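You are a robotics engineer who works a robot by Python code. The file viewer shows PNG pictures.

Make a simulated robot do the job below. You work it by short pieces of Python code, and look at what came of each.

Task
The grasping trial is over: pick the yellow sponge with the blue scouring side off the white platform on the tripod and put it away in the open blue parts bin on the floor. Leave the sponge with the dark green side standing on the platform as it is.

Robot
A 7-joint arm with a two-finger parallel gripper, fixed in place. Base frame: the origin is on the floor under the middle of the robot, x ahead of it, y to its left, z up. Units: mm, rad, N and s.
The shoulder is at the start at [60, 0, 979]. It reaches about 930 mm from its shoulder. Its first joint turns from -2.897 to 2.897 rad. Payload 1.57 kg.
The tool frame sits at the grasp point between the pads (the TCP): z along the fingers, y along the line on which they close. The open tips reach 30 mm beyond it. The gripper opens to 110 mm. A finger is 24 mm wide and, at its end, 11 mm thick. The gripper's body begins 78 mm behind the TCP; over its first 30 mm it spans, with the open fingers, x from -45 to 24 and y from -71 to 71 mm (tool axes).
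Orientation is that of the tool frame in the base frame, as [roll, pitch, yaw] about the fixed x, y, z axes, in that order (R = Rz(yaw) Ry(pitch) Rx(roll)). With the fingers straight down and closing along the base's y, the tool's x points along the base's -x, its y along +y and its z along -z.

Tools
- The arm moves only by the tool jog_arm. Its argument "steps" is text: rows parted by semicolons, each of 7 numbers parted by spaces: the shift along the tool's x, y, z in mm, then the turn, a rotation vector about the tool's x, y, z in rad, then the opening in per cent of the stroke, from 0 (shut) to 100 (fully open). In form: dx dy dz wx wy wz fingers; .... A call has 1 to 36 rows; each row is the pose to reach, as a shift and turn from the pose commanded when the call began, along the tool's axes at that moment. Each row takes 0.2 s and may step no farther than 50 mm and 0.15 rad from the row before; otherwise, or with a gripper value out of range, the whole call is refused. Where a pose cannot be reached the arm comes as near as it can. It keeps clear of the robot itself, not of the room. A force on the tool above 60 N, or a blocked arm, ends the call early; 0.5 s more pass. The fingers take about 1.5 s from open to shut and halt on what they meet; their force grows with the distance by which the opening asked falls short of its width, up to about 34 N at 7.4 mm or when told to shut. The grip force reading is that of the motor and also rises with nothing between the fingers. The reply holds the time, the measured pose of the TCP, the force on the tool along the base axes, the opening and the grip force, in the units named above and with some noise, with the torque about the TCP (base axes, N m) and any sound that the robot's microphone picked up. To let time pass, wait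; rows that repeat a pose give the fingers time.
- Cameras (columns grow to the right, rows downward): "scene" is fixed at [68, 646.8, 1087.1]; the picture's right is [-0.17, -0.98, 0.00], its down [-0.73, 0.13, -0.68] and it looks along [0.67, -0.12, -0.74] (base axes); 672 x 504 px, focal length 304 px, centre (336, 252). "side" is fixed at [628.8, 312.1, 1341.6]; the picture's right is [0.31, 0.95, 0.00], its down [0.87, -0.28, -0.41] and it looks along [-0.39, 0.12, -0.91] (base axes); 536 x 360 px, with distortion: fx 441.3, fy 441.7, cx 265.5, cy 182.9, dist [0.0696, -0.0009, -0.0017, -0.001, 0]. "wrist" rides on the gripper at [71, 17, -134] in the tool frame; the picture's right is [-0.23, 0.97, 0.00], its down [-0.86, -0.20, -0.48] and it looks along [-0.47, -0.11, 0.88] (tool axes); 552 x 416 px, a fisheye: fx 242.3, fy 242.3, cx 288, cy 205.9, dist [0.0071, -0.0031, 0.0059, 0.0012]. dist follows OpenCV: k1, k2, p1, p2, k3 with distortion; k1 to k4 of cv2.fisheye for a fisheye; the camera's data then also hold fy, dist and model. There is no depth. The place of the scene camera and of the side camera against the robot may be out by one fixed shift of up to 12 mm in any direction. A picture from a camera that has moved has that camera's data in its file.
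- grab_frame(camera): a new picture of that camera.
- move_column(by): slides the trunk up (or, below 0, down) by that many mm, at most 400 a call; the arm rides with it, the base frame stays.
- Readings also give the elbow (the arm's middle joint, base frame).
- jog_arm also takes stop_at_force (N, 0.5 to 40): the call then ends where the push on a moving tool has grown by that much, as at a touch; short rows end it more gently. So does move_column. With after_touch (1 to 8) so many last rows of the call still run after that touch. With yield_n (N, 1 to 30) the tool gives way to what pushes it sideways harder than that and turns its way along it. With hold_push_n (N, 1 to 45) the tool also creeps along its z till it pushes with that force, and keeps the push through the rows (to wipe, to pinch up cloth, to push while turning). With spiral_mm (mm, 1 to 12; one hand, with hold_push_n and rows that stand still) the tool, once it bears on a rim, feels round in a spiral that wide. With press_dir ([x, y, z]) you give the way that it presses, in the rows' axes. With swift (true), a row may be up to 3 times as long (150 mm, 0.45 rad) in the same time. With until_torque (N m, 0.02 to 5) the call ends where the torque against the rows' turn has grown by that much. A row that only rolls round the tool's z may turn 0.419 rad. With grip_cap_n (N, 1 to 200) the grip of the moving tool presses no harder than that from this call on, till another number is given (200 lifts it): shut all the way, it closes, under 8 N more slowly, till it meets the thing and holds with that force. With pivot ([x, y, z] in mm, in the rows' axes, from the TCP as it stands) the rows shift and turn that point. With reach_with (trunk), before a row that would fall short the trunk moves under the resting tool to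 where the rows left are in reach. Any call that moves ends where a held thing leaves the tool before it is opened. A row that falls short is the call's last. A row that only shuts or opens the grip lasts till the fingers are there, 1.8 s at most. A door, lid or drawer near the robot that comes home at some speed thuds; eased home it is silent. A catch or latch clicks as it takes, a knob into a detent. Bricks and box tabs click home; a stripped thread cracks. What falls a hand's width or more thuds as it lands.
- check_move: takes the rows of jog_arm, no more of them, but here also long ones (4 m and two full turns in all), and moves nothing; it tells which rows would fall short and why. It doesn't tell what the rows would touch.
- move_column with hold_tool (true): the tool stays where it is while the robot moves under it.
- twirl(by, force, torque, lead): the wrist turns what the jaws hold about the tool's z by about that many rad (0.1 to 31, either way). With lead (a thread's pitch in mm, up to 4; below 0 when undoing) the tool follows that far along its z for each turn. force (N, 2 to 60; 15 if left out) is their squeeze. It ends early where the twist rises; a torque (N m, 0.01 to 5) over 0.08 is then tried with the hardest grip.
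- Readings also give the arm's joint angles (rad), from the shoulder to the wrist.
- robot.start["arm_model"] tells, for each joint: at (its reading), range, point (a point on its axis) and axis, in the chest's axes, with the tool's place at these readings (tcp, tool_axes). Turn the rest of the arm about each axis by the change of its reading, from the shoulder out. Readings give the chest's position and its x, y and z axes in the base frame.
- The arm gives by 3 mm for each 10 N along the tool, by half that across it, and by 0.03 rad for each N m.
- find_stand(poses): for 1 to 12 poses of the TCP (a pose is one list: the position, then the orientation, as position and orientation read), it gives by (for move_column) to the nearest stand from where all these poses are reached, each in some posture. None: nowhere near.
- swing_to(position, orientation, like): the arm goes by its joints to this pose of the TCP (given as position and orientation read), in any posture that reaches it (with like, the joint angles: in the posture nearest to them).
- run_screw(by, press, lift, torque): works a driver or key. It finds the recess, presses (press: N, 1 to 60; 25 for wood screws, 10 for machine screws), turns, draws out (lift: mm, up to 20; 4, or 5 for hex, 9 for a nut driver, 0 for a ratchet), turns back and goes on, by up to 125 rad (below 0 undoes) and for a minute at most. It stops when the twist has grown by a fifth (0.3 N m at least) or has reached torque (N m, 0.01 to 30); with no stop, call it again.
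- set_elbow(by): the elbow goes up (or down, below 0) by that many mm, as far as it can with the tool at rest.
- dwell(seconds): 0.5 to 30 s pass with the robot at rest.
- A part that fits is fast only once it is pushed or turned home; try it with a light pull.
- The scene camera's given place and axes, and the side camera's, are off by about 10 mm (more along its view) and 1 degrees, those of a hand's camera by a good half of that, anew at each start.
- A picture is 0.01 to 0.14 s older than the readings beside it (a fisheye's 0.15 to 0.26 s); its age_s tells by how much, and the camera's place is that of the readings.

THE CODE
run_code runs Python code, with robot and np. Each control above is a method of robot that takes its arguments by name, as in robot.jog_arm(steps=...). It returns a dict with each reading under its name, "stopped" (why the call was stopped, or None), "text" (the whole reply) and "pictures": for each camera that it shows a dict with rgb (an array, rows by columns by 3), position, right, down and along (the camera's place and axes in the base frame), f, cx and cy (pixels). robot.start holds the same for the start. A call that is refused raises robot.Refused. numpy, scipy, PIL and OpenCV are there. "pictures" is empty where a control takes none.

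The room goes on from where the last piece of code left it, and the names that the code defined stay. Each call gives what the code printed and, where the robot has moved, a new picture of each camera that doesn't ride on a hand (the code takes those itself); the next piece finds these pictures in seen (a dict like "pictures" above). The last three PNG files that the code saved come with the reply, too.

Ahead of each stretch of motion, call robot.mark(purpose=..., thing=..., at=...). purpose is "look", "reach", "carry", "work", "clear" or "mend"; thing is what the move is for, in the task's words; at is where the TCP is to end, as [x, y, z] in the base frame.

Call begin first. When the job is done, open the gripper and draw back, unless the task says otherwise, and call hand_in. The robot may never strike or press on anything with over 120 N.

Request:
begin()

```text
The code runs in /workdir/runs/start0.
t: 0.0
position: [320.4, 426.3, 864.0]
orientation: [-3.141, 0.0, -3.141]
force: [-0.5, 0.4, -0.6]
moment: [0.0, 0.03, -0.02]
finger_gap: 109.8
grasp_force: 0.0
joint angles: [-1.019, 0.305, 0.197, 1.553, 0.0, 1.086, 1.019]
elbow: [139.9, 132.6, 1246.1]
trunk travel left (down, up): [-386.0, 204.0]
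chest position: [1.3, 0.2, 979.1]
chest axes: [[1.0, 0.0002, 0.0], [-0.0002, 1.0, -0.0002], [0.0, 0.0002, 1.0]]
at 0 s; pictures: scene, side
```

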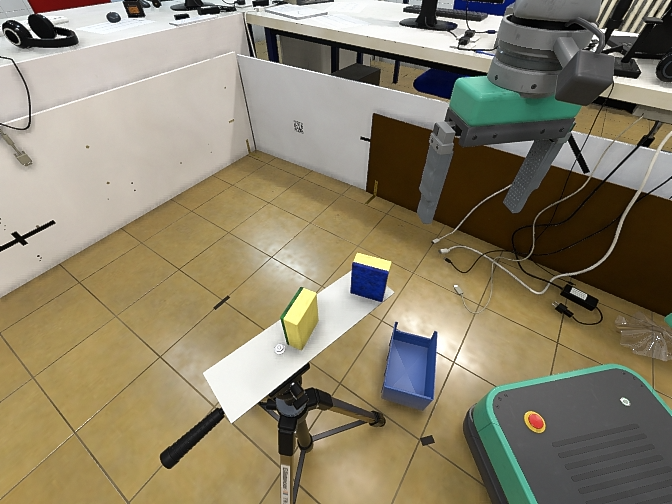

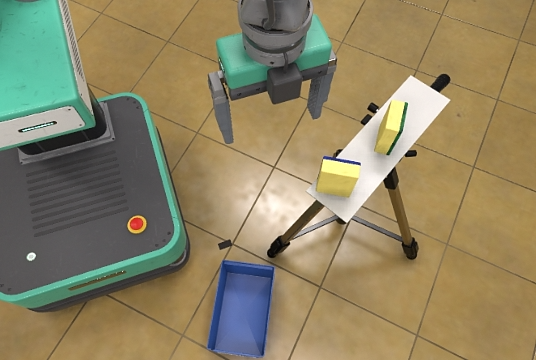

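```python
from PIL import Image
import cv2
print(robot.start.keys())
print(robot.start['arm_model'])
P=robot.start['pictures']
for k,v in P.items():
    print(k,{a:b for a,b in v.items() if a!='rgb'})
def crop(p,box,s,name):
    im=Image.fromarray(np.asarray(p['rgb']).astype(np.uint8)).crop(box)
    im=im.resize((im.width*s,im.height*s),Image.BICUBIC); im.save(name)
crop(P['scene'],(260,230,460,420),5,'a.png')
crop(P['side'],(290,70,460,240),6,'b.png')
w=robot.grab_frame(camera='wrist')
W0=w['pictures']['wrist']
print({a:b for a,b in W0.items() if a!='rgb'})
crop(W0,(0,0,552,416),2,'c.png')
```

```text
dict_keys(['stopped', 'text', 't', 'position', 'orientation', 'force', 'moment', 'finger_gap', 'grasp_force', 'joint angles', 'elbow', 'trunk travel left (down, up)', 'chest position', 'chest axes', 'pictures', 'arm_model'])
{'at': [-1.02014, 0.30508, 0.19775, 1.55299, 0.0, 1.08577, 1.01997], 'range': [[-2.86234, 2.86234], [-1.46608, 2.05949], [-0.45379, 1.65806], [0.03491, 2.56563], [-1.46608, 1.46608], [-2.00713, 2.00713], [-3.00197, 3.00197]], 'point': [[60.0, -0.1, -164.0], [60.0, -0.1, 0.1], [84.6, 39.9, 149.3], [141.0, 131.8, 268.4], [285.7, 367.4, 164.7], [321.4, 425.6, 128.7], [321.4, 425.6, 58.7]], 'axis': [[0.0, 0.0002, -1.0], [-0.8522, 0.5232, 0.0001], [-0.8522, 0.5232, 0.0001], [-0.8522, 0.5232, 0.0001], [-0.244, -0.3972, -0.8847], [-0.8522, 0.5232, 0.0001], [0.0, 0.0002, -1.0]], 'slides': [False, False, False, False, False, False, False], 'tcp': [321.4, 425.7, -114.3], 'tool_axes': [[-1.0, -0.0003, 0.0], [-0.0003, 1.0, 0.0002], [0.0, 0.0002, -1.0]]}
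scene {'position': array([  68. ,  646.8, 1087.1]), 'right': array([-0.1739, -0.9848,  0.    ]), 'down': array([-0.7259,  0.1282, -0.6758]), 'along': array([ 0.6655, -0.1175, -0.7371]), 'f': 303.9, 'cx': 336.0, 'cy': 252.0, 'age_s': 0.043}
wrist {'position': array([250.2, 441.9, 997.2]), 'right': array([2.273e-01, 9.739e-01, 7.000e-04]), 'down': array([ 0.8552, -0.1999,  0.4781]), 'along': array([ 0.4657, -0.1081, -0.8783]), 'f': 242.3, 'cx': 288.0, 'cy': 205.9, 'fy': 242.3, 'dist': array([ 0.0071, -0.0031,  0.0059,  0.0012]), 'model': 'fisheye', 'age_s': 0.16}
side {'position': array([ 628.8,  312.1, 1341.6]), 'right': array([0.3064, 0.9519, 0.    ]), 'down': array([ 0.8696, -0.2799, -0.4068]), 'along': array([-0.3873,  0.1247, -0.9135]), 'f': 441.3, 'cx': 265.5, 'cy': 182.9, 'fy': 441.7, 'dist': array([ 0.0696, -0.0009, -0.0017, -0.001 ,  0.    ]), 'model': 'radial', 'age_s': 0.045}
{'position': array([250.2, 441.9, 997.2]), 'right': array([2.273e-01, 9.739e-01, 7.000e-04]), 'down': array([ 0.8552, -0.1999,  0.4781]), 'along': array([ 0.4657, -0.1081, -0.8783]), 'f': 242.3, 'cx': 288.0, 'cy': 205.9, 'fy': 242.3, 'dist': array([ 0.0071, -0.0031,  0.0059,  0.0012]), 'model': 'fisheye', 'age_s': 0.16}
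at 0 s; pictures: a.png, b.png, c.png
```

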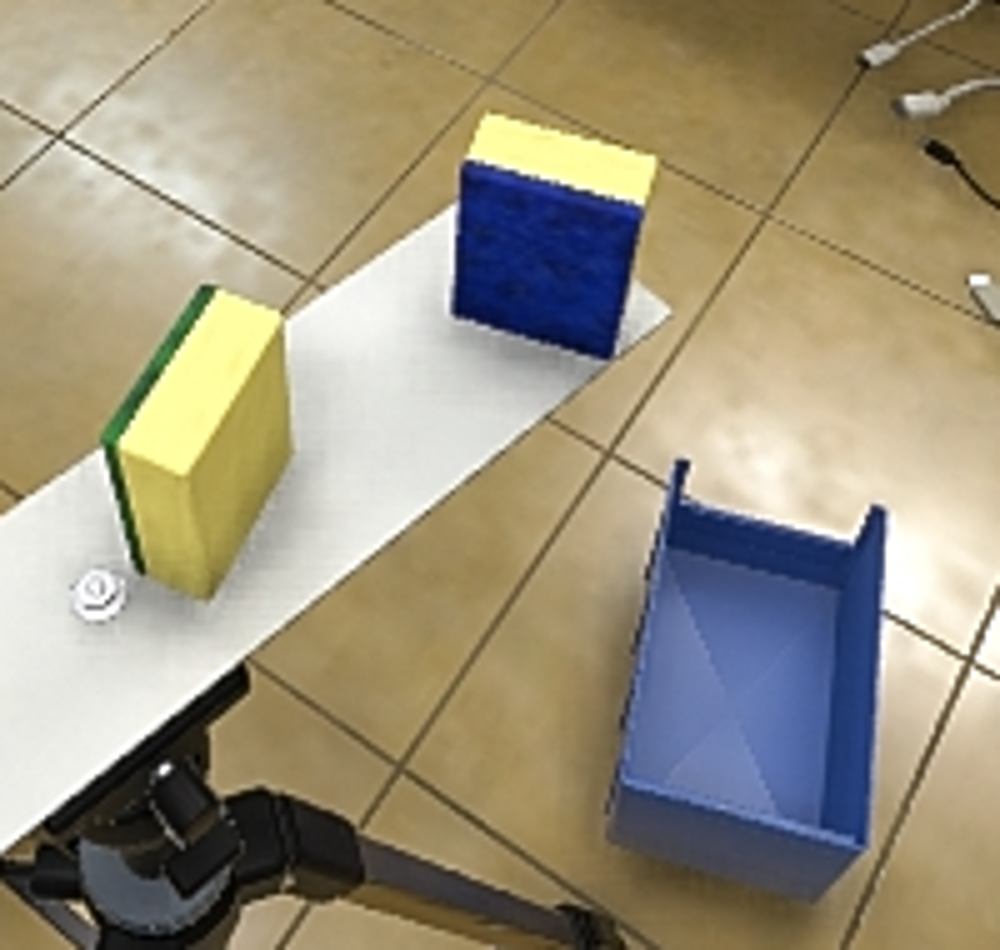

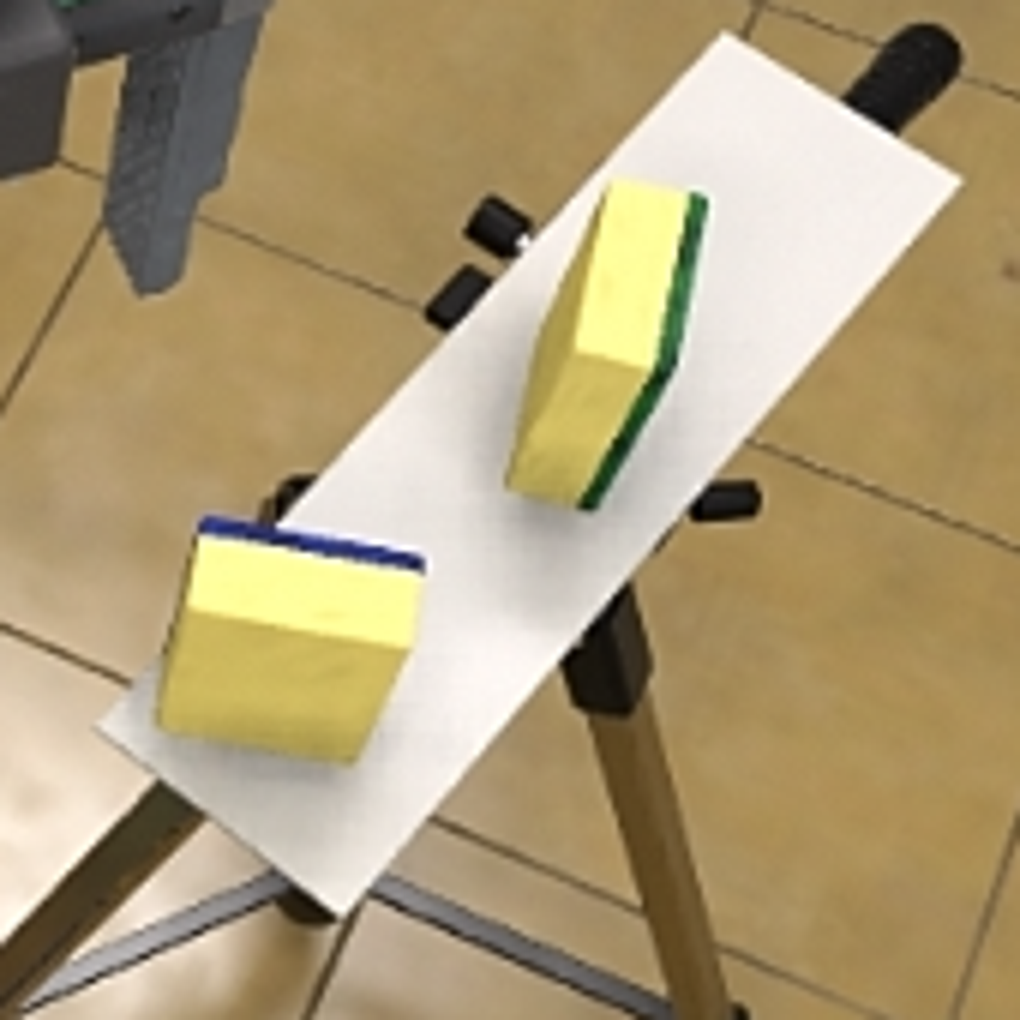

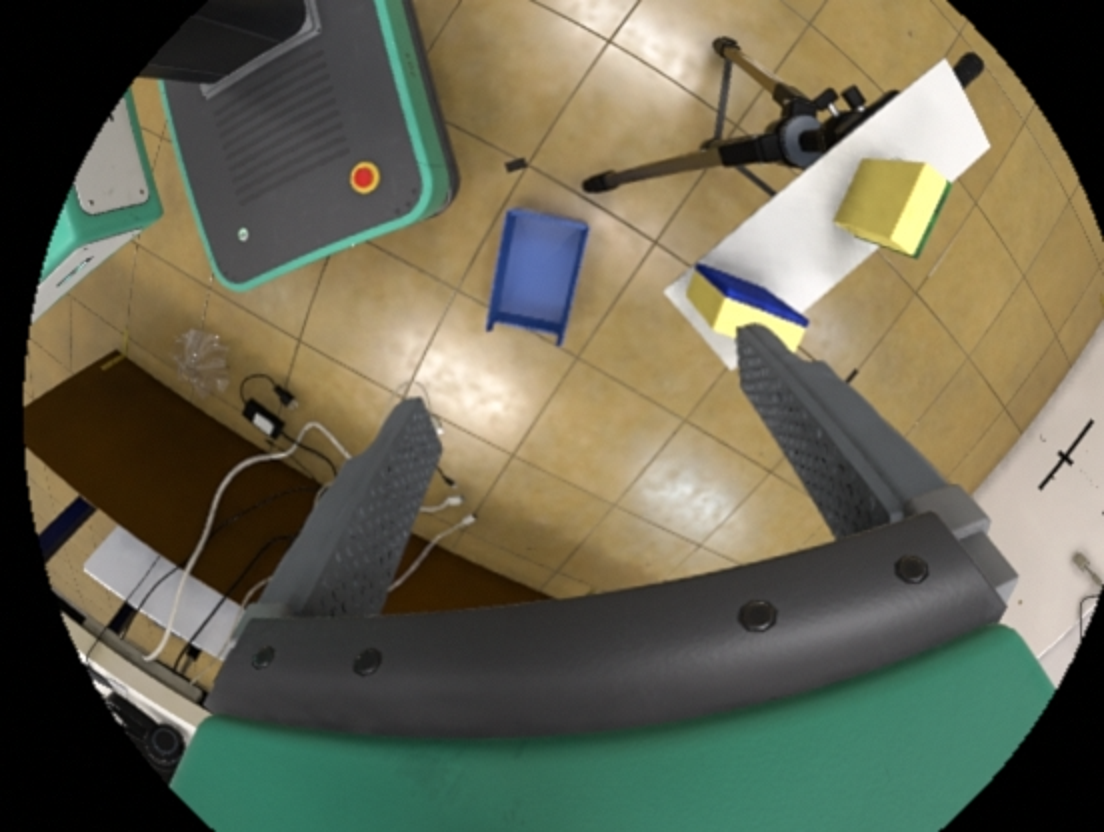

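```python
def ray(p,uv):
    K=np.array([[p['f'],0,p['cx']],[0,p.get('fy',p['f']),p['cy']],[0,0,1.]])
    q=np.array([[uv]],float)
    if p.get('model')=='fisheye': n=cv2.fisheye.undistortPoints(q,K,np.array(p['dist'],float))[0,0]
    elif 'dist' in p: n=cv2.undistortPoints(q,K,np.array(p['dist'],float))[0,0]
    else: n=np.array([(uv[0]-p['cx'])/p['f'],(uv[1]-p['cy'])/p['f']])
    d=n[0]*np.array(p['right'])+n[1]*np.array(p['down'])+np.array(p['along'])
    return np.array(p['position'],float),d/np.linalg.norm(d)
def tri(rs):
    A=np.zeros((3,3));b=np.zeros(3)
    for o,d in rs:
        M=np.eye(3)-np.outer(d,d);A+=M;b+=M@o
    x=np.linalg.solve(A,b)
    return x,[round(float(np.linalg.norm(np.cross(x-o,d))),1) for o,d in rs]
def proj(p,X):
    X=np.atleast_2d(np.array(X,float))-np.array(p['position'])
    c=np.stack([X@p['right'],X@p['down'],X@p['along']],1)
    K=np.array([[p['f'],0,p['cx']],[0,p.get('fy',p['f']),p['cy']],[0,0,1.]])
    if p.get('model')=='fisheye': return cv2.fisheye.projectPoints(c[None],np.zeros(3),np.zeros(3),K,np.array(p['dist'],float))[0].reshape(-1,2)
    return cv2.projectPoints(c,np.zeros(3),np.zeros(3),K,np.array(p.get('dist',np.zeros(5)),float))[0].reshape(-1,2)
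sc=lambda u,v:(260+u/5,230+v/5)
sd=lambda u,v:(290+u/6,70+v/6)
np.set_printoptions(precision=1,suppress=True)
pairs={'bt+':((464,160),(426,556)),'bt-':((643,205),(201,516)),'yt+':((487,114),(414,648)),'yt-':((657,157),(188,608)),'plat':((671,312),(94,724)),
'g1':((203,285),(678,366)),'g2':((104,440),(709,195)),'g3':((186,476),(609,180)),'g4':((283,315),(577,349))}
for k,(a,b) in pairs.items():
    print(k,*tri([ray(P['scene'],sc(*a)),ray(P['side'],sd(*b))]))
crop(P['side'],(190,240,310,360),8,'a.png')
crop(W0,(320,60,500,200),6,'b.png')
crop(W0,(220,70,330,190),8,'c.png')
```

```text
bt+ [377.  558.9 711.8] [5.8, 5.8]
bt- [348.5 506.6 712.2] [6.4, 6.4]
yt+ [399.3 546.5 707.8] [5.4, 5.4]
yt- [370.9 494.8 707.6] [6.2, 6.2]
plat [364.2 479.  624.5] [7.0, 7.0]
g1 [343.1 647.3 710.2] [5.7, 5.7]
g2 [294.9 679.4 709.9] [6.0, 6.0]
g3 [280.7 657.1 707.5] [6.9, 6.9]
g4 [329.2 624.5 708.5] [6.0, 6.0]
at 0 s; pictures: a.png, b.png, c.png
```

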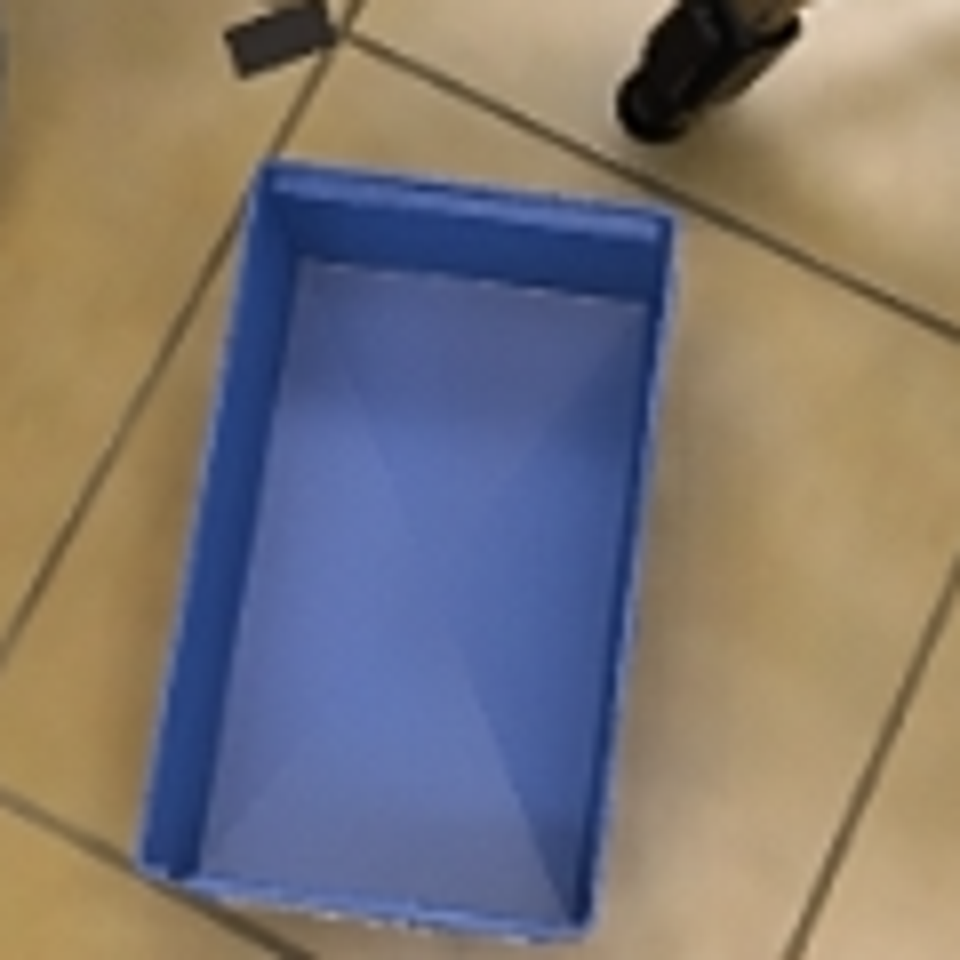

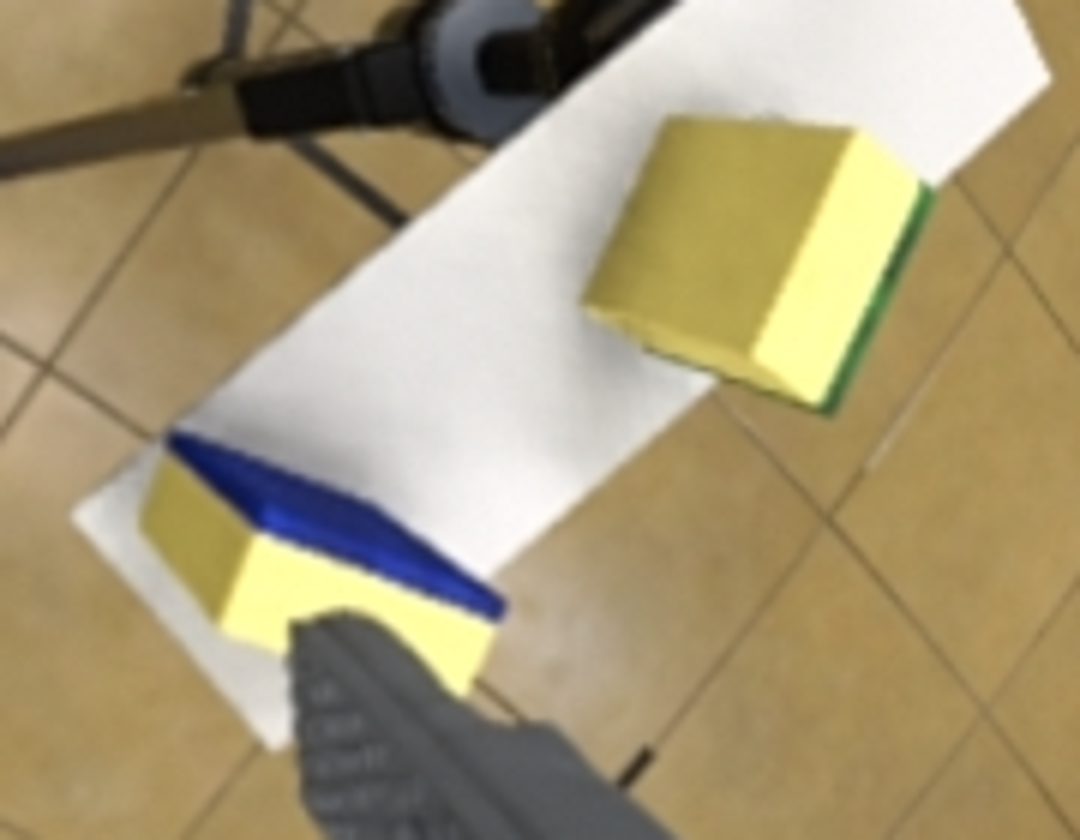

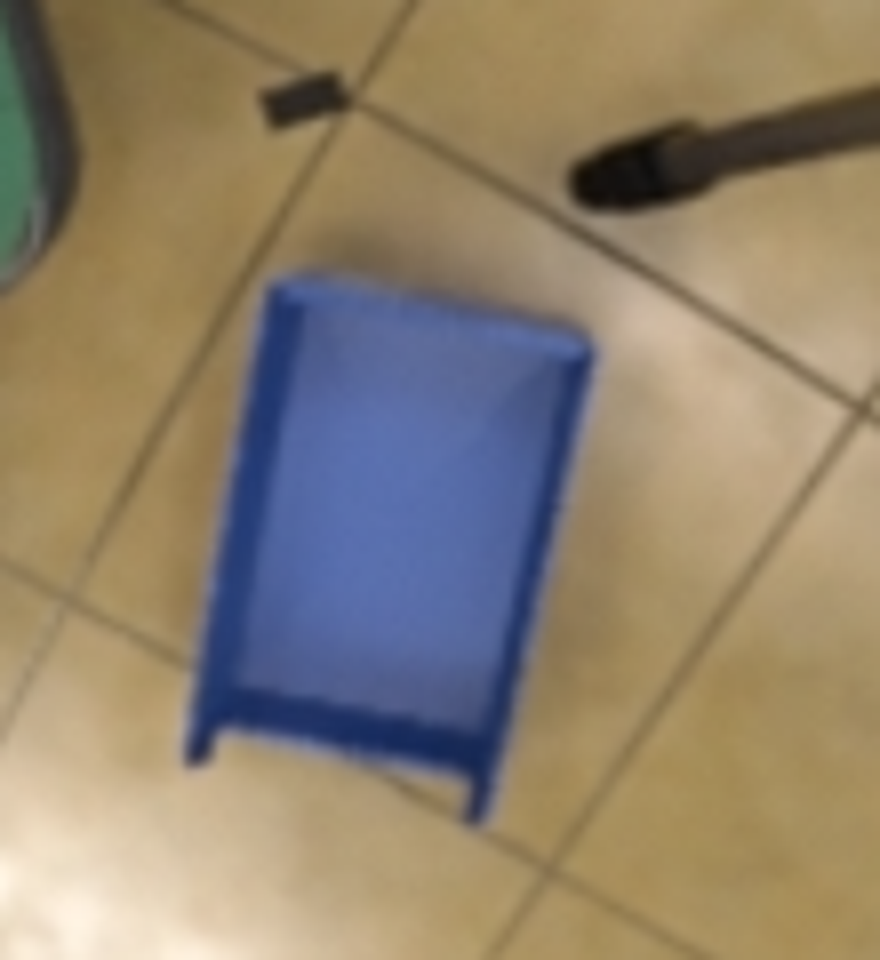

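```python
from scipy.optimize import least_squares
from scipy.spatial.transform import Rotation as Rot
wb=lambda u,v:(320+u/6,60+v/6)
wc=lambda u,v:(220+u/8,70+v/8)
sb=lambda u,v:(190+u/8,240+v/8)
obs={k:{'scene':sc(*a),'side':sd(*b)} for k,(a,b) in pairs.items()}
for k,a in {'bt+':(509,603),'bt-':(265,507),'yt+':(466,697),'yt-':(218,630),'plat':(71,514),'g1':(833,416),'g2':(936,190),'g3':(857,130),'g4':(752,356)}.items(): obs[k]['w0']=wb(*a)
obs['plat2']={'w0':wb(274,751),'side':sd(338,917)}
obs['plat3']={'w0':wb(1051,77),'side':sd(963,180),'scene':(203.5,373)}
obs['plat4']={'w0':(473,29.5),'side':sd(725,31),'scene':(232,422.5)}
obs['bb-']={'w0':wb(169,433),'scene':sc(612,359)}
obs['yb-']={'w0':wb(139,530),'side':sd(158,730)}
obs['gb4']={'w0':wb(582,302),'side':sd(506,487),'scene':sc(294,452)}
obs['binB+']={'w0':wc(597,338),'side':sb(680,213),'scene':sc(622,781)}
obs['binB-']={'w0':wc(272,278),'side':sb(263,160),'scene':sc(866,848)}
obs['binF+']={'w0':wc(485,826),'side':sb(590,935),'scene':sc(679,460)}
obs['binF-']={'w0':wc(187,768),'side':sb(140,868),'scene':sc(886,507)}
obs['tape']={'w0':wc(305,100),'side':sb(280,38),'scene':(427.5,440.5)}
obs['estop']={'w0':(182.3,88.7),'side':(136,224),'scene':(535.5,421)}
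obs['j1']={'w0':wc(550,872),'scene':sc(765,215)}
del obs['j1']
cams={'scene':P['scene'],'side':P['side'],'w0':W0}
def adj(p,v):
    q=dict(p);R=Rot.from_rotvec(v[3:]).as_matrix()
    q['position']=np.array(p['position'])+v[:3]
    for a in('right','down','along'):q[a]=R@np.array(p[a])
    return q
def ba(obs,cams,floor=('tape',),known={}):
    names=list(obs);cn=list(cams)
    X0=np.array([known[k] if k in known else tri([ray(cams[c],uv) for c,uv in obs[k].items()])[0] for k in names])
    def f(x):
        C={c:adj(cams[c],x[6*i:6*i+6]) for i,c in enumerate(cn)}
        X=x[6*len(cn):].reshape(-1,3);r=[]
        for i,c in enumerate(cn):
            s=(3.5,0.007) if c[0]=='w' else (9,0.012)
            r+=list(x[6*i:6*i+3]/s[0])+list(x[6*i+3:6*i+6]/s[1])
        for k,Xk in zip(names,X):
            for c,uv in obs[k].items(): r+=list((proj(C[c],Xk)[0]-uv)/0.6)
            if k in floor:r.append(Xk[2]/1)
            if k in known:r+=list((Xk-known[k])/1.5)
        return np.array(r)
    s=least_squares(f,np.r_[np.zeros(6*len(cn)),X0.ravel()],x_scale='jac')
    x=s.x
    print('cost',s.cost,len(s.fun))
    for i,c in enumerate(cn):print(c,x[6*i:6*i+3],np.degrees(x[6*i+3:6*i+6]))
    return {c:adj(cams[c],x[6*i:6*i+6]) for i,c in enumerate(cn)},dict(zip(names,x[6*len(cn):].reshape(-1,3)))
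C,X=ba(obs,cams)
for k,v in X.items():print(k,v)
from PIL import ImageDraw
def over(p,box,s,name,pts):
    im=Image.fromarray(np.asarray(p['rgb']).astype(np.uint8)).crop(box)
    im=im.resize((im.width*s,im.height*s),Image.BICUBIC);d=ImageDraw.Draw(im)
    for u,v in proj(p,pts):
        u=(u-box[0])*s;v=(v-box[1])*s;d.ellipse((u-3,v-3,u+3,v+3),fill=(255,0,0))
    im.save(name)
T=np.array(robot.start['position'])
tips=[T+[a,b,-30] for a in(-12,12) for b in(-66,-55,55,66)]
over(C['scene'],(400,110,570,240),6,'a.png',tips)
over(C['side'],(195,50,345,160),7,'b.png',tips)
over(C['w0'],(150,140,450,300),4,'c.png',tips)
```

```text
cost 21.905194250851913 139
scene [-12.9   3.4   9.4] [-0.2 -0.1 -0.2]
side [-9.7  5.3  9.2] [ 0.4 -0.  -0.5]
w0 [ 3.4 -1.3 -3.3] [-0.   0.3  0.1]
bt+ [366.7 565.5 722.3]
bt- [337.2 513.4 722.9]
yt+ [388.2 554.1 719. ]
yt- [360.9 501.3 719.3]
plat [354.1 485.7 637. ]
g1 [335.  653.8 720.5]
g2 [286.1 686.7 720.4]
g3 [272.  664.6 718.5]
g4 [320.2 631.3 719.2]
plat2 [431.  530.3 638.5]
plat3 [262.6 813.6 638.2]
plat4 [186.8 767.8 638.8]
bb- [338.8 513.6 635.9]
yb- [361.7 501.7 639.3]
gb4 [319.8 631.1 639.4]
binB+ [352.6 442.4 128. ]
binB- [289.9 309.9 129.4]
binF+ [563.3 339.9 126.3]
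binF- [499.4 209.7 131.5]
tape [210.8 328.9   0. ]
estop [166.  126.4 262. ]
at 0 s; pictures: a.png, b.png, c.png
```

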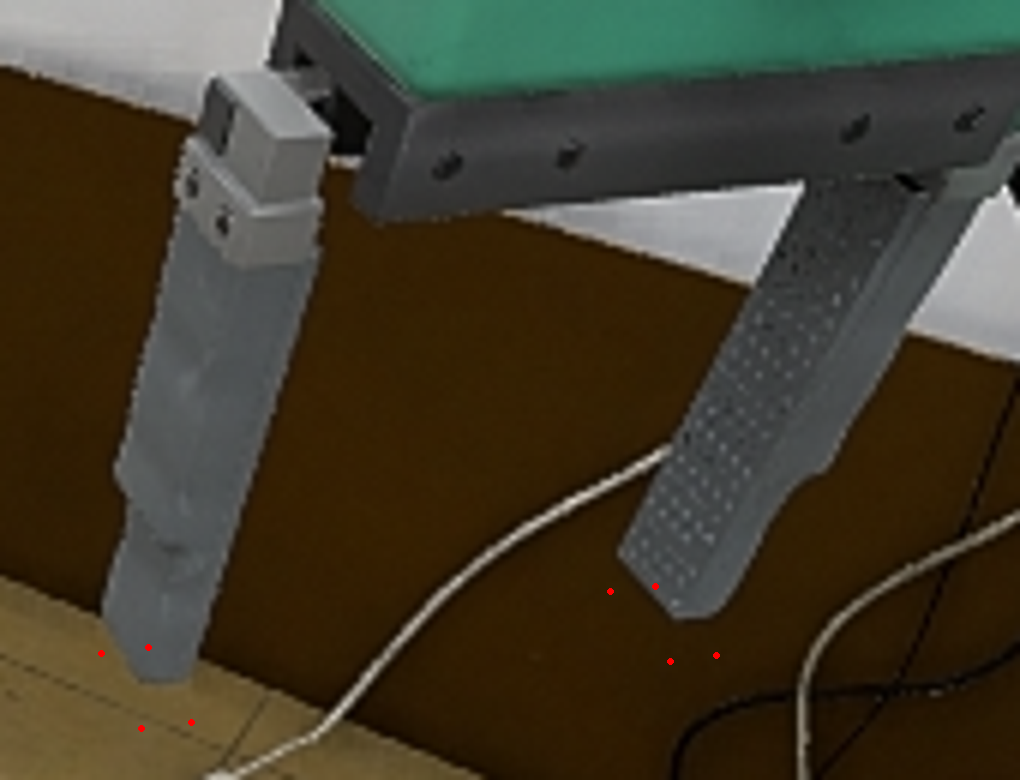

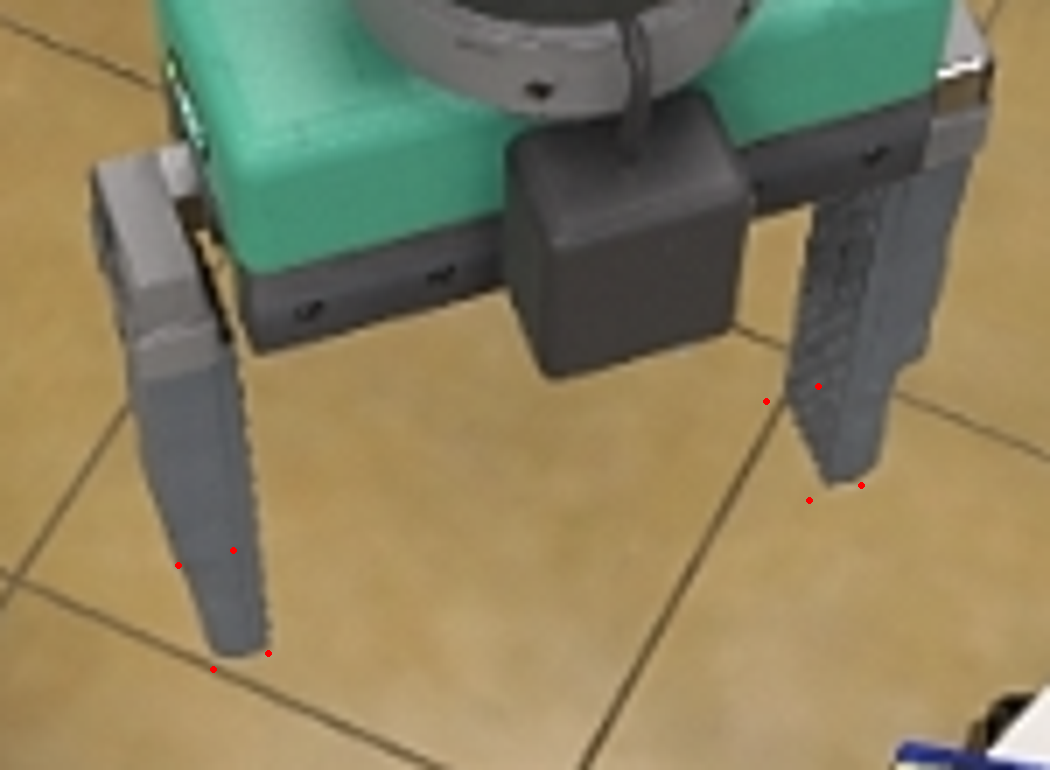

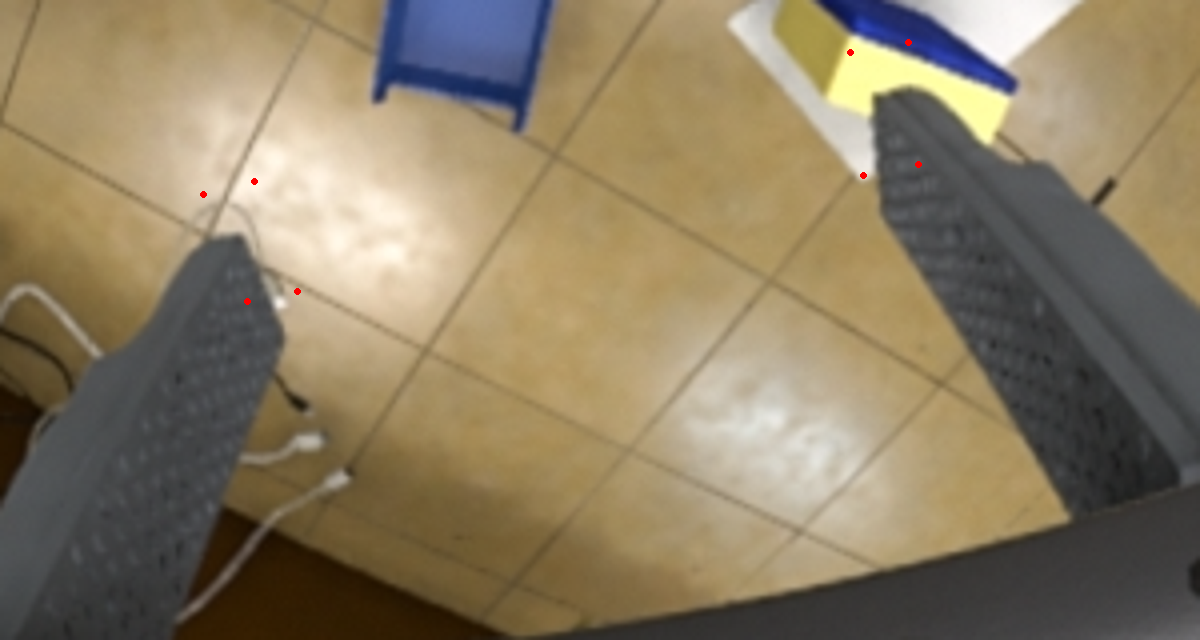

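```python
w4=lambda u,v:(150+u/4,140+v/4); s6=lambda u,v:(400+u/6,110+v/6); d7=lambda u,v:(195+u/7,50+v/7)
known={'f--':T+[-12,-55,-30],'f+-':T+[12,-55,-30],'f-+':T+[-12,55,-30],'f++':T+[12,55,-30]}
obs['f--']={'w0':w4(243,235),'scene':s6(676,619)}
obs['f+-']={'w0':w4(285,340),'scene':s6(617,553),'side':d7(270,652)}
obs['f-+']={'w0':w4(873,95),'scene':s6(192,682),'side':d7(785,388)}
obs['f++']={'w0':w4(882,213),'side':d7(828,485)}
C,X=ba(obs,cams,known=known)
for k,v in X.items():print(k,v)
top=np.mean([X[k] for k in('bt+','bt-','yt+','yt-')],0)
L=(X['bt+']-X['bt-']+X['yt+']-X['yt-'])/2
print(top,L,np.degrees(np.arctan2(L[1],L[0])))
bc=np.mean([X[k] for k in X if k.startswith('bin')],0)
BL=(X['binF+']-X['binB+']+X['binF-']-X['binB-'])/2;BW=(X['binF+']+X['binB+']-X['binF-']-X['binB-'])/2
print(bc,np.linalg.norm(BL),np.linalg.norm(BW),np.degrees(np.arctan2(BL[1],BL[0])))
```

```text
cost 33.05829278173765 171
scene [-16.8   3.8   2.9] [-0.2  0.  -0.2]
side [-11.6   3.6  -1.4] [ 0.5  0.3 -0.6]
w0 [ -0.5  -0.5 -12.2] [-0.1  0.4  0. ]
bt+ [362.2 565.4 714. ]
bt- [332.6 513.4 714.9]
yt+ [383.7 554.1 710.5]
yt- [356.2 501.3 711.2]
plat [349.2 485.7 629.2]
g1 [330.7 653.9 712. ]
g2 [281.9 686.9 711.9]
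g3 [267.7 664.8 710.1]
g4 [315.9 631.4 710.8]
plat2 [426.  530.3 629.6]
plat3 [258.1 814.3 629.3]
plat4 [182.1 768.5 630.3]
bb- [333.6 513.7 628.7]
yb- [356.7 501.8 630.8]
gb4 [315.1 631.1 631.1]
binB+ [345.5 442.7 123.4]
binB- [282.9 310.9 125.9]
binF+ [555.3 340.2 121.3]
binF- [491.3 210.8 127.4]
tape [203.7 330.2  -0. ]
estop [159.8 128.4 258.7]
f-- [309.7 370.2 834.4]
f+- [332.7 370.2 834.4]
f-+ [308.5 482.3 835.1]
f++ [331.5 482.4 834.4]
[358.7 533.6 712.6] [28.5 52.4 -0.8] 61.44836218581604
[418.8 326.2 124.5] 232.29911462306734 145.15919195964145 -25.844133549194776
at 0 s; pictures: none, as the robot has not moved
```

```python
def Rdown(ay):
    a=np.radians(ay);y=np.array([np.cos(a),np.sin(a),0]);z=np.array([0,0,-1.]);return np.stack([np.cross(y,z),y,z],1)
def rpy(R):return list(Rot.from_matrix(R).as_euler('xyz'))
def rows(p0,R0,wps):
    out=[]
    for p,R,g in wps:
        d=R0.T@(np.array(p)-p0);w=Rot.from_matrix(R0.T@R).as_rotvec()
        out.append(' '.join(f'{v:.4f}' for v in [*d,*w,g]))
    return '; '.join(out)
Rg=Rdown(151.4);Rb=Rdown(154)
print(robot.find_stand(poses=[[360,533,692]+rpy(Rg),[360,533,780]+rpy(Rg),[420,326,62]+rpy(Rb)])['text'])
print(robot.find_stand(poses=[[420,326,55]+rpy(Rb)])['text'])
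R0=Rot.from_euler('xyz',robot.start['orientation']).as_matrix()
print(robot.check_move(steps=rows(T,R0,[([360,533,780],Rg,60),([360,533,692],Rg,60),([360,533,750],Rg,60),([420,326,740],Rb,60)]+[([420,326,z],Rb,60) for z in(600,500,400,300,200,150,100,60)]))['text'])
```

```text
by: None
by: -300.0
would fall short: row 9, 10, 11, 12 (row 9: the arm would meet the robot's body; short by 70.0 mm and 0.0 rad; the last pose is in reach with the trunk moved by -300.0 mm; with reach_with the robot looks for a place from which the rows are in reach)
at 0 s; pictures: scene, side
```

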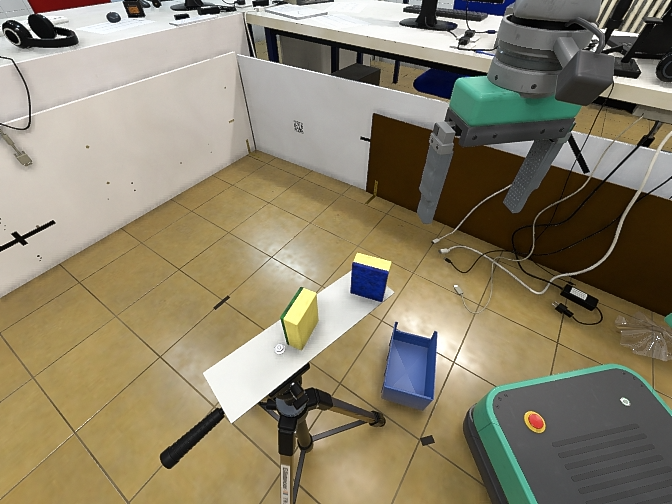

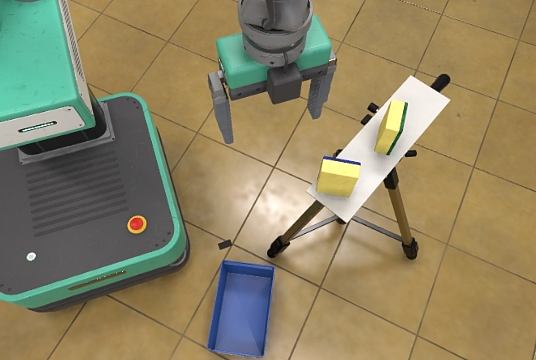

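```python
def rint(Ra,Rb_,s):return Ra@Rot.from_rotvec(s*Rot.from_matrix(Ra.T@Rb_).as_rotvec()).as_matrix()
def ease(t):return 0.5-0.5*np.cos(np.pi*t)
goal=np.array([360,533.5,772.])
n=13
wps=[]
for i in range(1,n+1):
    s=ease(i/n);p=T+(goal-T)*s;p[2]=T[2]+(goal[2]-T[2])*s**1.6
    wps.append((p,rint(R0,Rg,s),100+(58-100)*min(1,i/(n-3))))
robot.mark(purpose='reach',thing='yellow sponge with the blue scouring side',at=[360,533.5,692])
r=robot.jog_arm(steps=rows(T,R0,wps));print(r['text'])
cp,cR=goal.copy(),Rg
W1=robot.grab_frame(camera='wrist')['pictures']['wrist']
over(W1,(160,60,460,300),4,'a.png',[X[k] for k in('bt+','bt-','yt+','yt-','plat','plat2','bb-','yb-','g1','g2','g3','g4')])
crop(W1,(0,0,552,416),2,'b.png')
```

```text
t: 3.1
position: [361.6, 534.8, 772.2]
orientation: [3.139, -0.007, -2.066]
force: [-0.2, -0.4, -0.6]
moment: [0.01, 0.02, 0.02]
finger_gap: 64.1
grasp_force: 0.0
joint angles: [-1.056, 0.824, 0.141, 1.058, -0.003, 1.122, -0.016]
elbow: [189.0, 231.1, 1144.1]
joints allow a turn about the tool's z of: [2.967, -2.967]
trunk travel left (down, up): [-386.0, 204.0]
chest position: [1.4, 0.4, 979.1]
chest axes: [[1.0, 0.0, -0.0001], [0.0, 1.0, -0.0004], [0.0001, 0.0004, 1.0]]
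at 3 s; pictures: scene, side, a.png, b.png
```

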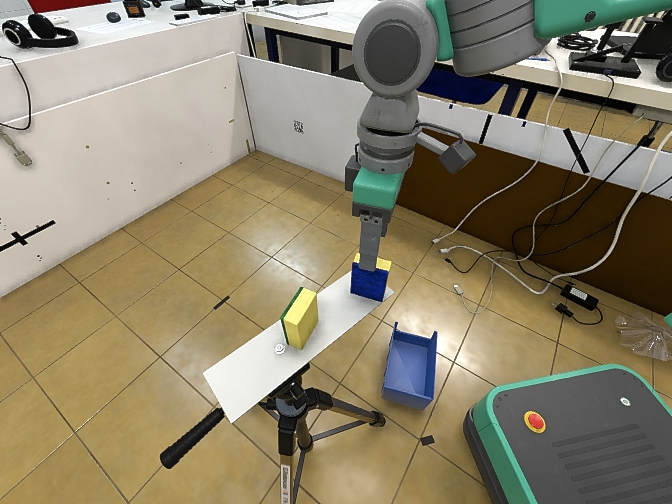

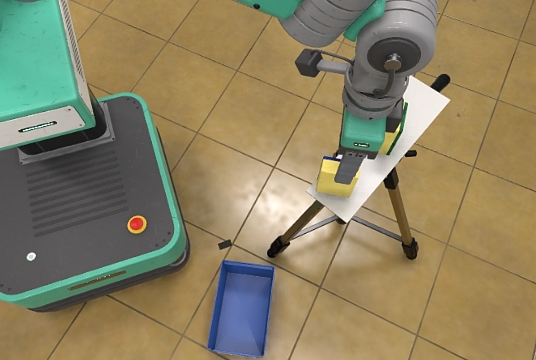

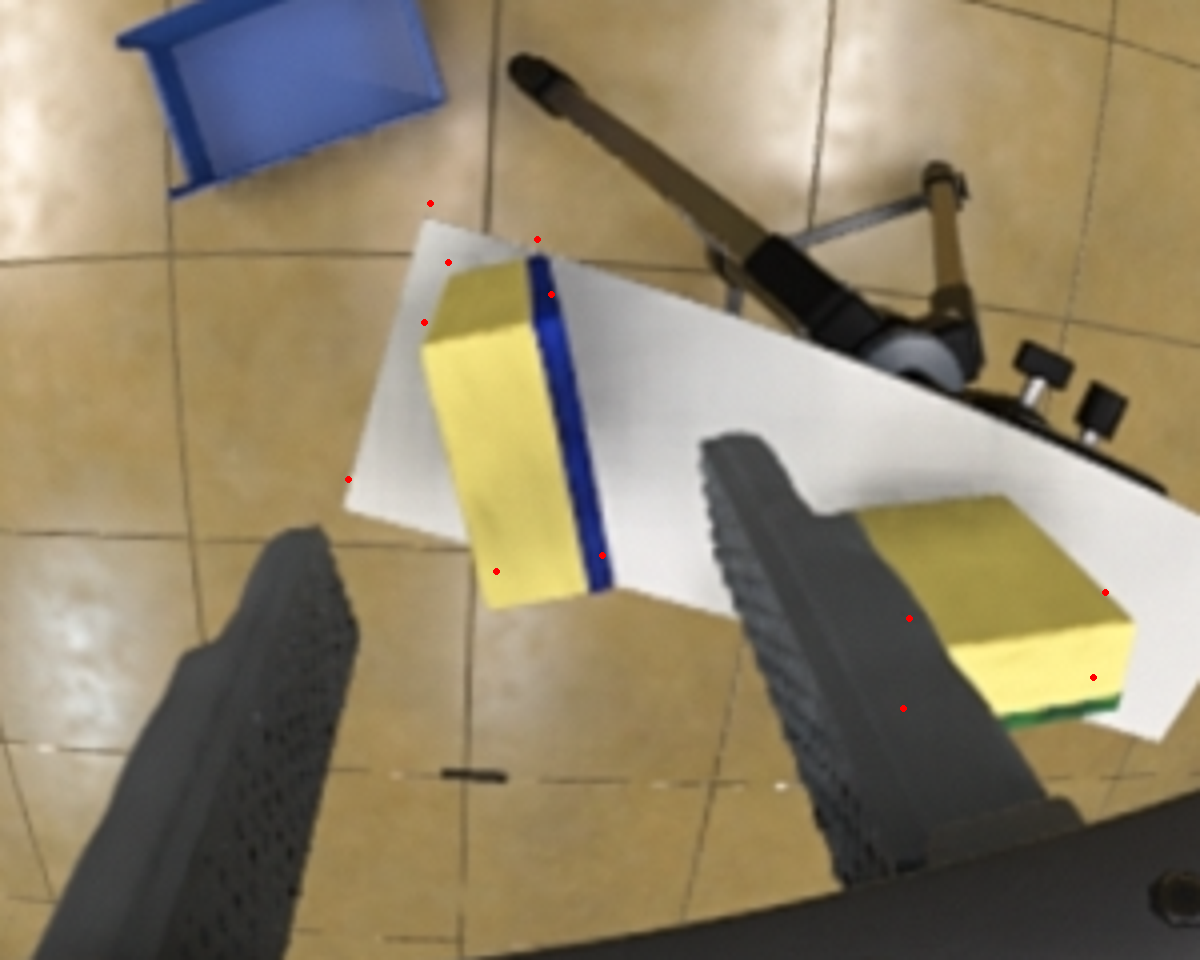

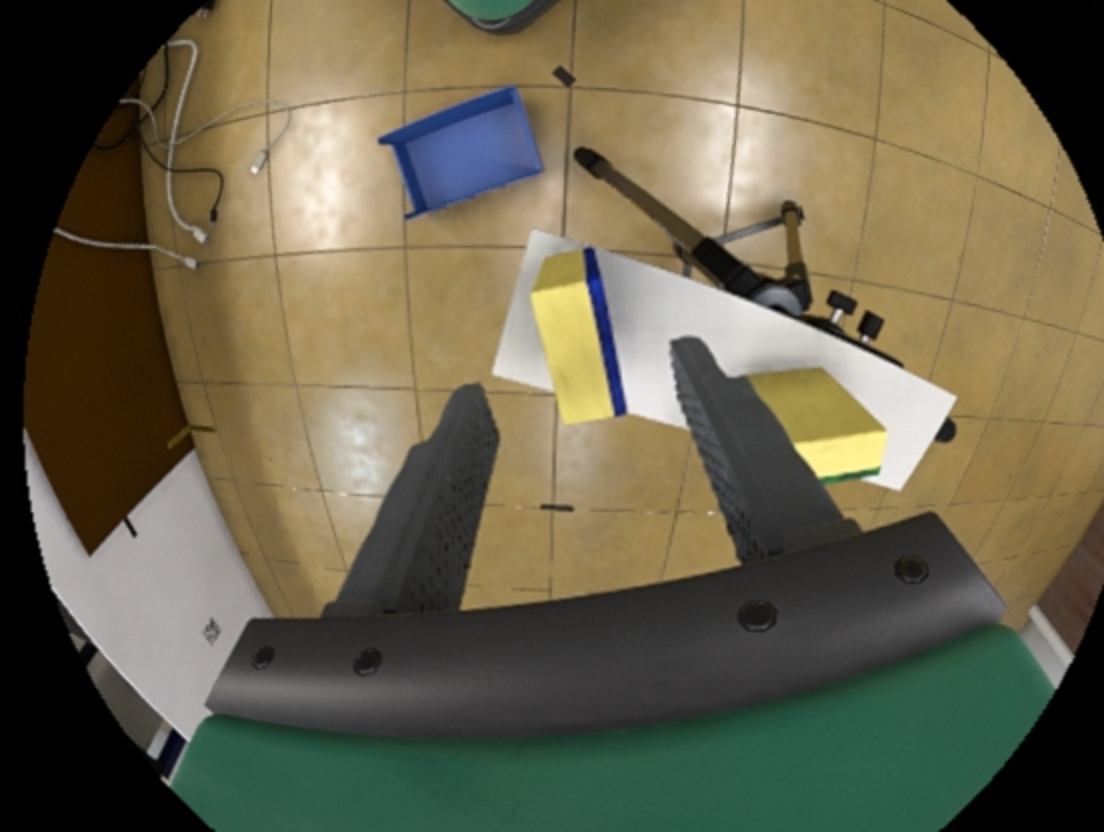

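```python
def B(p):return np.stack([p['right'],p['down'],p['along']],1)
dpos=B(W0).T@(C['w0']['position']-W0['position']);dR=B(W0).T@B(C['w0'])
def wfix(p):
    q=dict(p);q['position']=p['position']+B(p)@dpos;M=B(p)@dR
    q['right'],q['down'],q['along']=M[:,0],M[:,1],M[:,2];return q
W1c=wfix(W1)
w1=lambda u,v:(160+u/4,60+v/4)
o1={'bt+':(614,587),'bt-':(560,318),'yt+':(488,610),'yt-':(421,346),'plat':(426,219),'plat2':(343,509),'binB+':(445,101),'binF+':(170,198),'binF-':(116,41)}
Y={}
for k,a in o1.items():
    Y[k],e=tri([ray(W1c,w1(*a))]+[ray(C[c],uv) for c,uv in obs[k].items()]);print(k,Y[k],e,X[k])
def onz(p,uv,z):
    o,d=ray(p,uv);return o+d*(z-o[2])/d[2]
q=np.array([onz(W1c,w1(*o1[k]),713) for k in('bt+','bt-','yt+','yt-')]);print(q,q.mean(0))
L=q[0]-q[1]+q[2]-q[3];print(np.degrees(np.arctan2(L[1],L[0])))
```

```text
bt+ [362.1 565.4 714.1] [0.7, 1.2, 0.6, 0.9] [362.2 565.4 714. ]
bt- [332.8 513.5 715.2] [0.2, 1.5, 0.5, 1.6] [332.6 513.4 714.9]
yt+ [384.6 553.5 710.9] [1.9, 0.9, 0.7, 3.1] [383.7 554.1 710.5]
yt- [356.4 501.2 711.2] [0.6, 0.5, 0.4, 0.1] [356.2 501.3 711.2]
plat [349.6 485.6 629.2] [1.3, 1.1, 1.2, 0.3] [349.2 485.7 629.2]
plat2 [426.4 530.2 631. ] [1.2, 1.0, 0.8] [426.  530.3 629.6]
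binB+ [346.  441.3 123.6] [4.2, 2.6, 2.2, 1.4] [345.5 442.7 123.4]
binF+ [556.  339.4 123.1] [3.9, 0.1, 1.8, 2.9] [555.3 340.2 121.3]
binF- [492.9 211.2 128. ] [4.6, 0.6, 1.7, 2.7] [491.3 210.8 127.4]
[[361.7 565.6 713. ]
 [333.  514.1 713. ]
 [385.6 552.  713. ]
 [356.4 500.6 713. ]] [359.2 533.1 713. ]
60.63469213713344
at 3 s; pictures: none, as the robot has not moved
```

```python
goal=np.array([358.3,532.7,692.]);n=7
wps=[(cp+(goal-cp)*ease(i/n),Rg,58) for i in range(1,n+1)]+[(goal,Rg,0)]
robot.mark(purpose='reach',thing='yellow sponge with the blue scouring side',at=list(goal))
r=robot.jog_arm(steps=rows(cp,cR,wps),grip_cap_n=10);print(r['text'])
cp=goal.copy()
W2=robot.grab_frame(camera='wrist')['pictures']['wrist']
crop(W2,(0,0,552,416),2,'b.png')
```

```text
t: 8.1
position: [359.8, 533.2, 692.9]
orientation: [3.14, 0.0, -2.069]
force: [0.1, 0.3, 0.5]
moment: [-0.01, 0.01, 0.02]
finger_gap: 25.2
grasp_force: 6.6
joint angles: [-1.056, 0.922, 0.195, 1.04, -0.007, 0.981, -0.012]
elbow: [196.8, 244.4, 1111.0]
joints allow a turn about the tool's z of: [2.967, -2.967]
trunk travel left (down, up): [-386.0, 204.0]
chest position: [1.3, 0.2, 979.1]
chest axes: [[1.0, 0.0, 0.0], [0.0, 1.0, -0.0002], [0.0, 0.0002, 1.0]]
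at 8 s; pictures: scene, side, b.png
```

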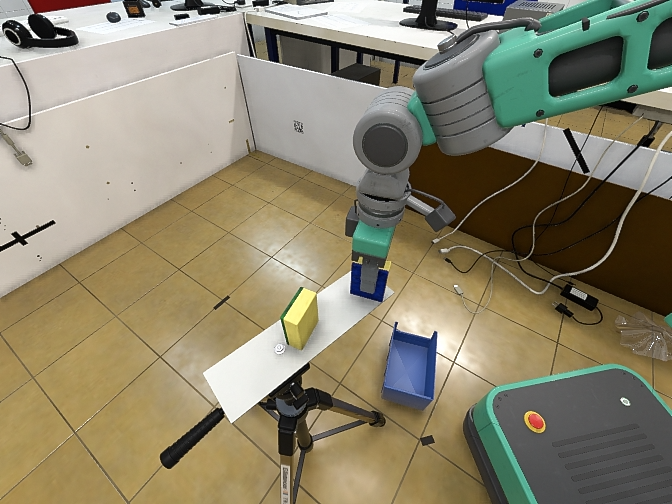

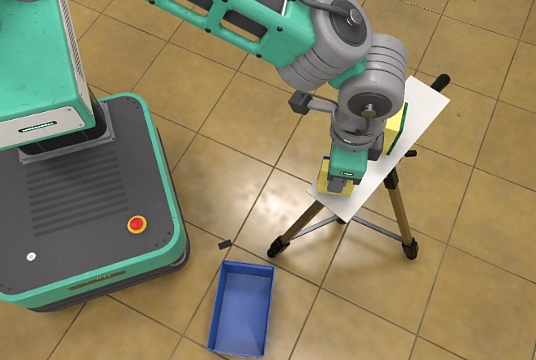

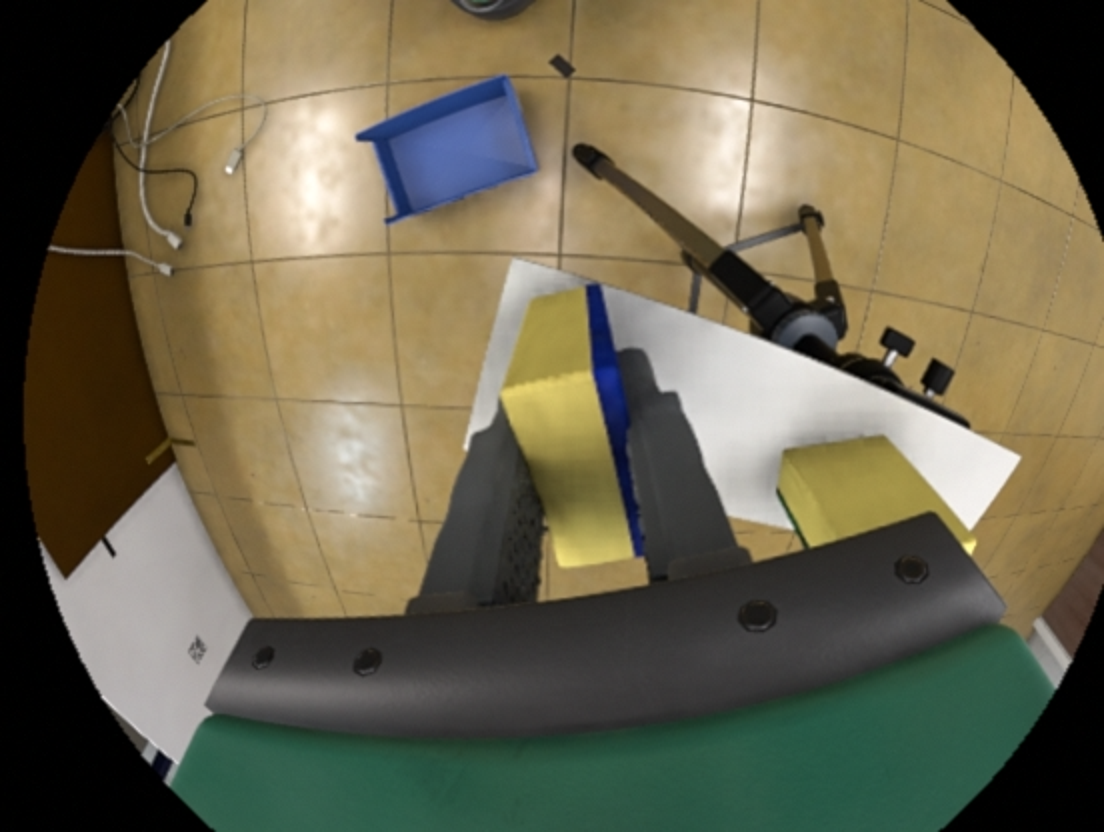

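```python
goal=np.array([419,325,570.]);n=20
Pb=[cp,np.r_[cp[:2],785],np.r_[goal[:2],785],goal]
bez=lambda t:(1-t)**3*Pb[0]+3*t*(1-t)**2*Pb[1]+3*t*t*(1-t)*Pb[2]+t**3*Pb[3]
ts=np.linspace(0,1,400);pts=np.array([bez(t) for t in ts]);sl=np.r_[0,np.cumsum(np.linalg.norm(np.diff(pts,axis=0),axis=1))]
wps=[]
for i in range(1,n+1):
    t=np.interp(ease(i/n)*sl[-1],sl,ts);wps.append((bez(t),rint(Rg,Rb,ease(t)),0))
st=rows(cp,cR,wps);print(robot.check_move(steps=st)['text'])
robot.mark(purpose='carry',thing='yellow sponge with the blue scouring side',at=[419,325,67])
r=robot.jog_arm(steps=st);print(r['text'])
cp,cR=goal.copy(),Rb
W3=robot.grab_frame(camera='wrist')['pictures']['wrist']
crop(W3,(0,0,552,416),2,'b.png')
```

```text
every row is in reach
t: 12.6
position: [420.3, 323.6, 571.8]
orientation: [-3.141, 0.0, -2.03]
force: [-0.2, 0.0, -0.2]
moment: [0.06, 0.0, 0.02]
finger_gap: 24.1
grasp_force: 7.9
joint angles: [-0.733, 0.745, 0.457, 1.414, 0.0, 0.525, -0.38]
elbow: [256.4, 175.9, 1116.1]
joints allow a turn about the tool's z of: [3.316, -2.618]
trunk travel left (down, up): [-386.0, 204.0]
chest position: [1.3, 0.1, 979.1]
chest axes: [[1.0, 0.0, 0.0], [0.0, 1.0, -0.0001], [0.0, 0.0001, 1.0]]
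at 13 s; pictures: scene, side, b.png
```

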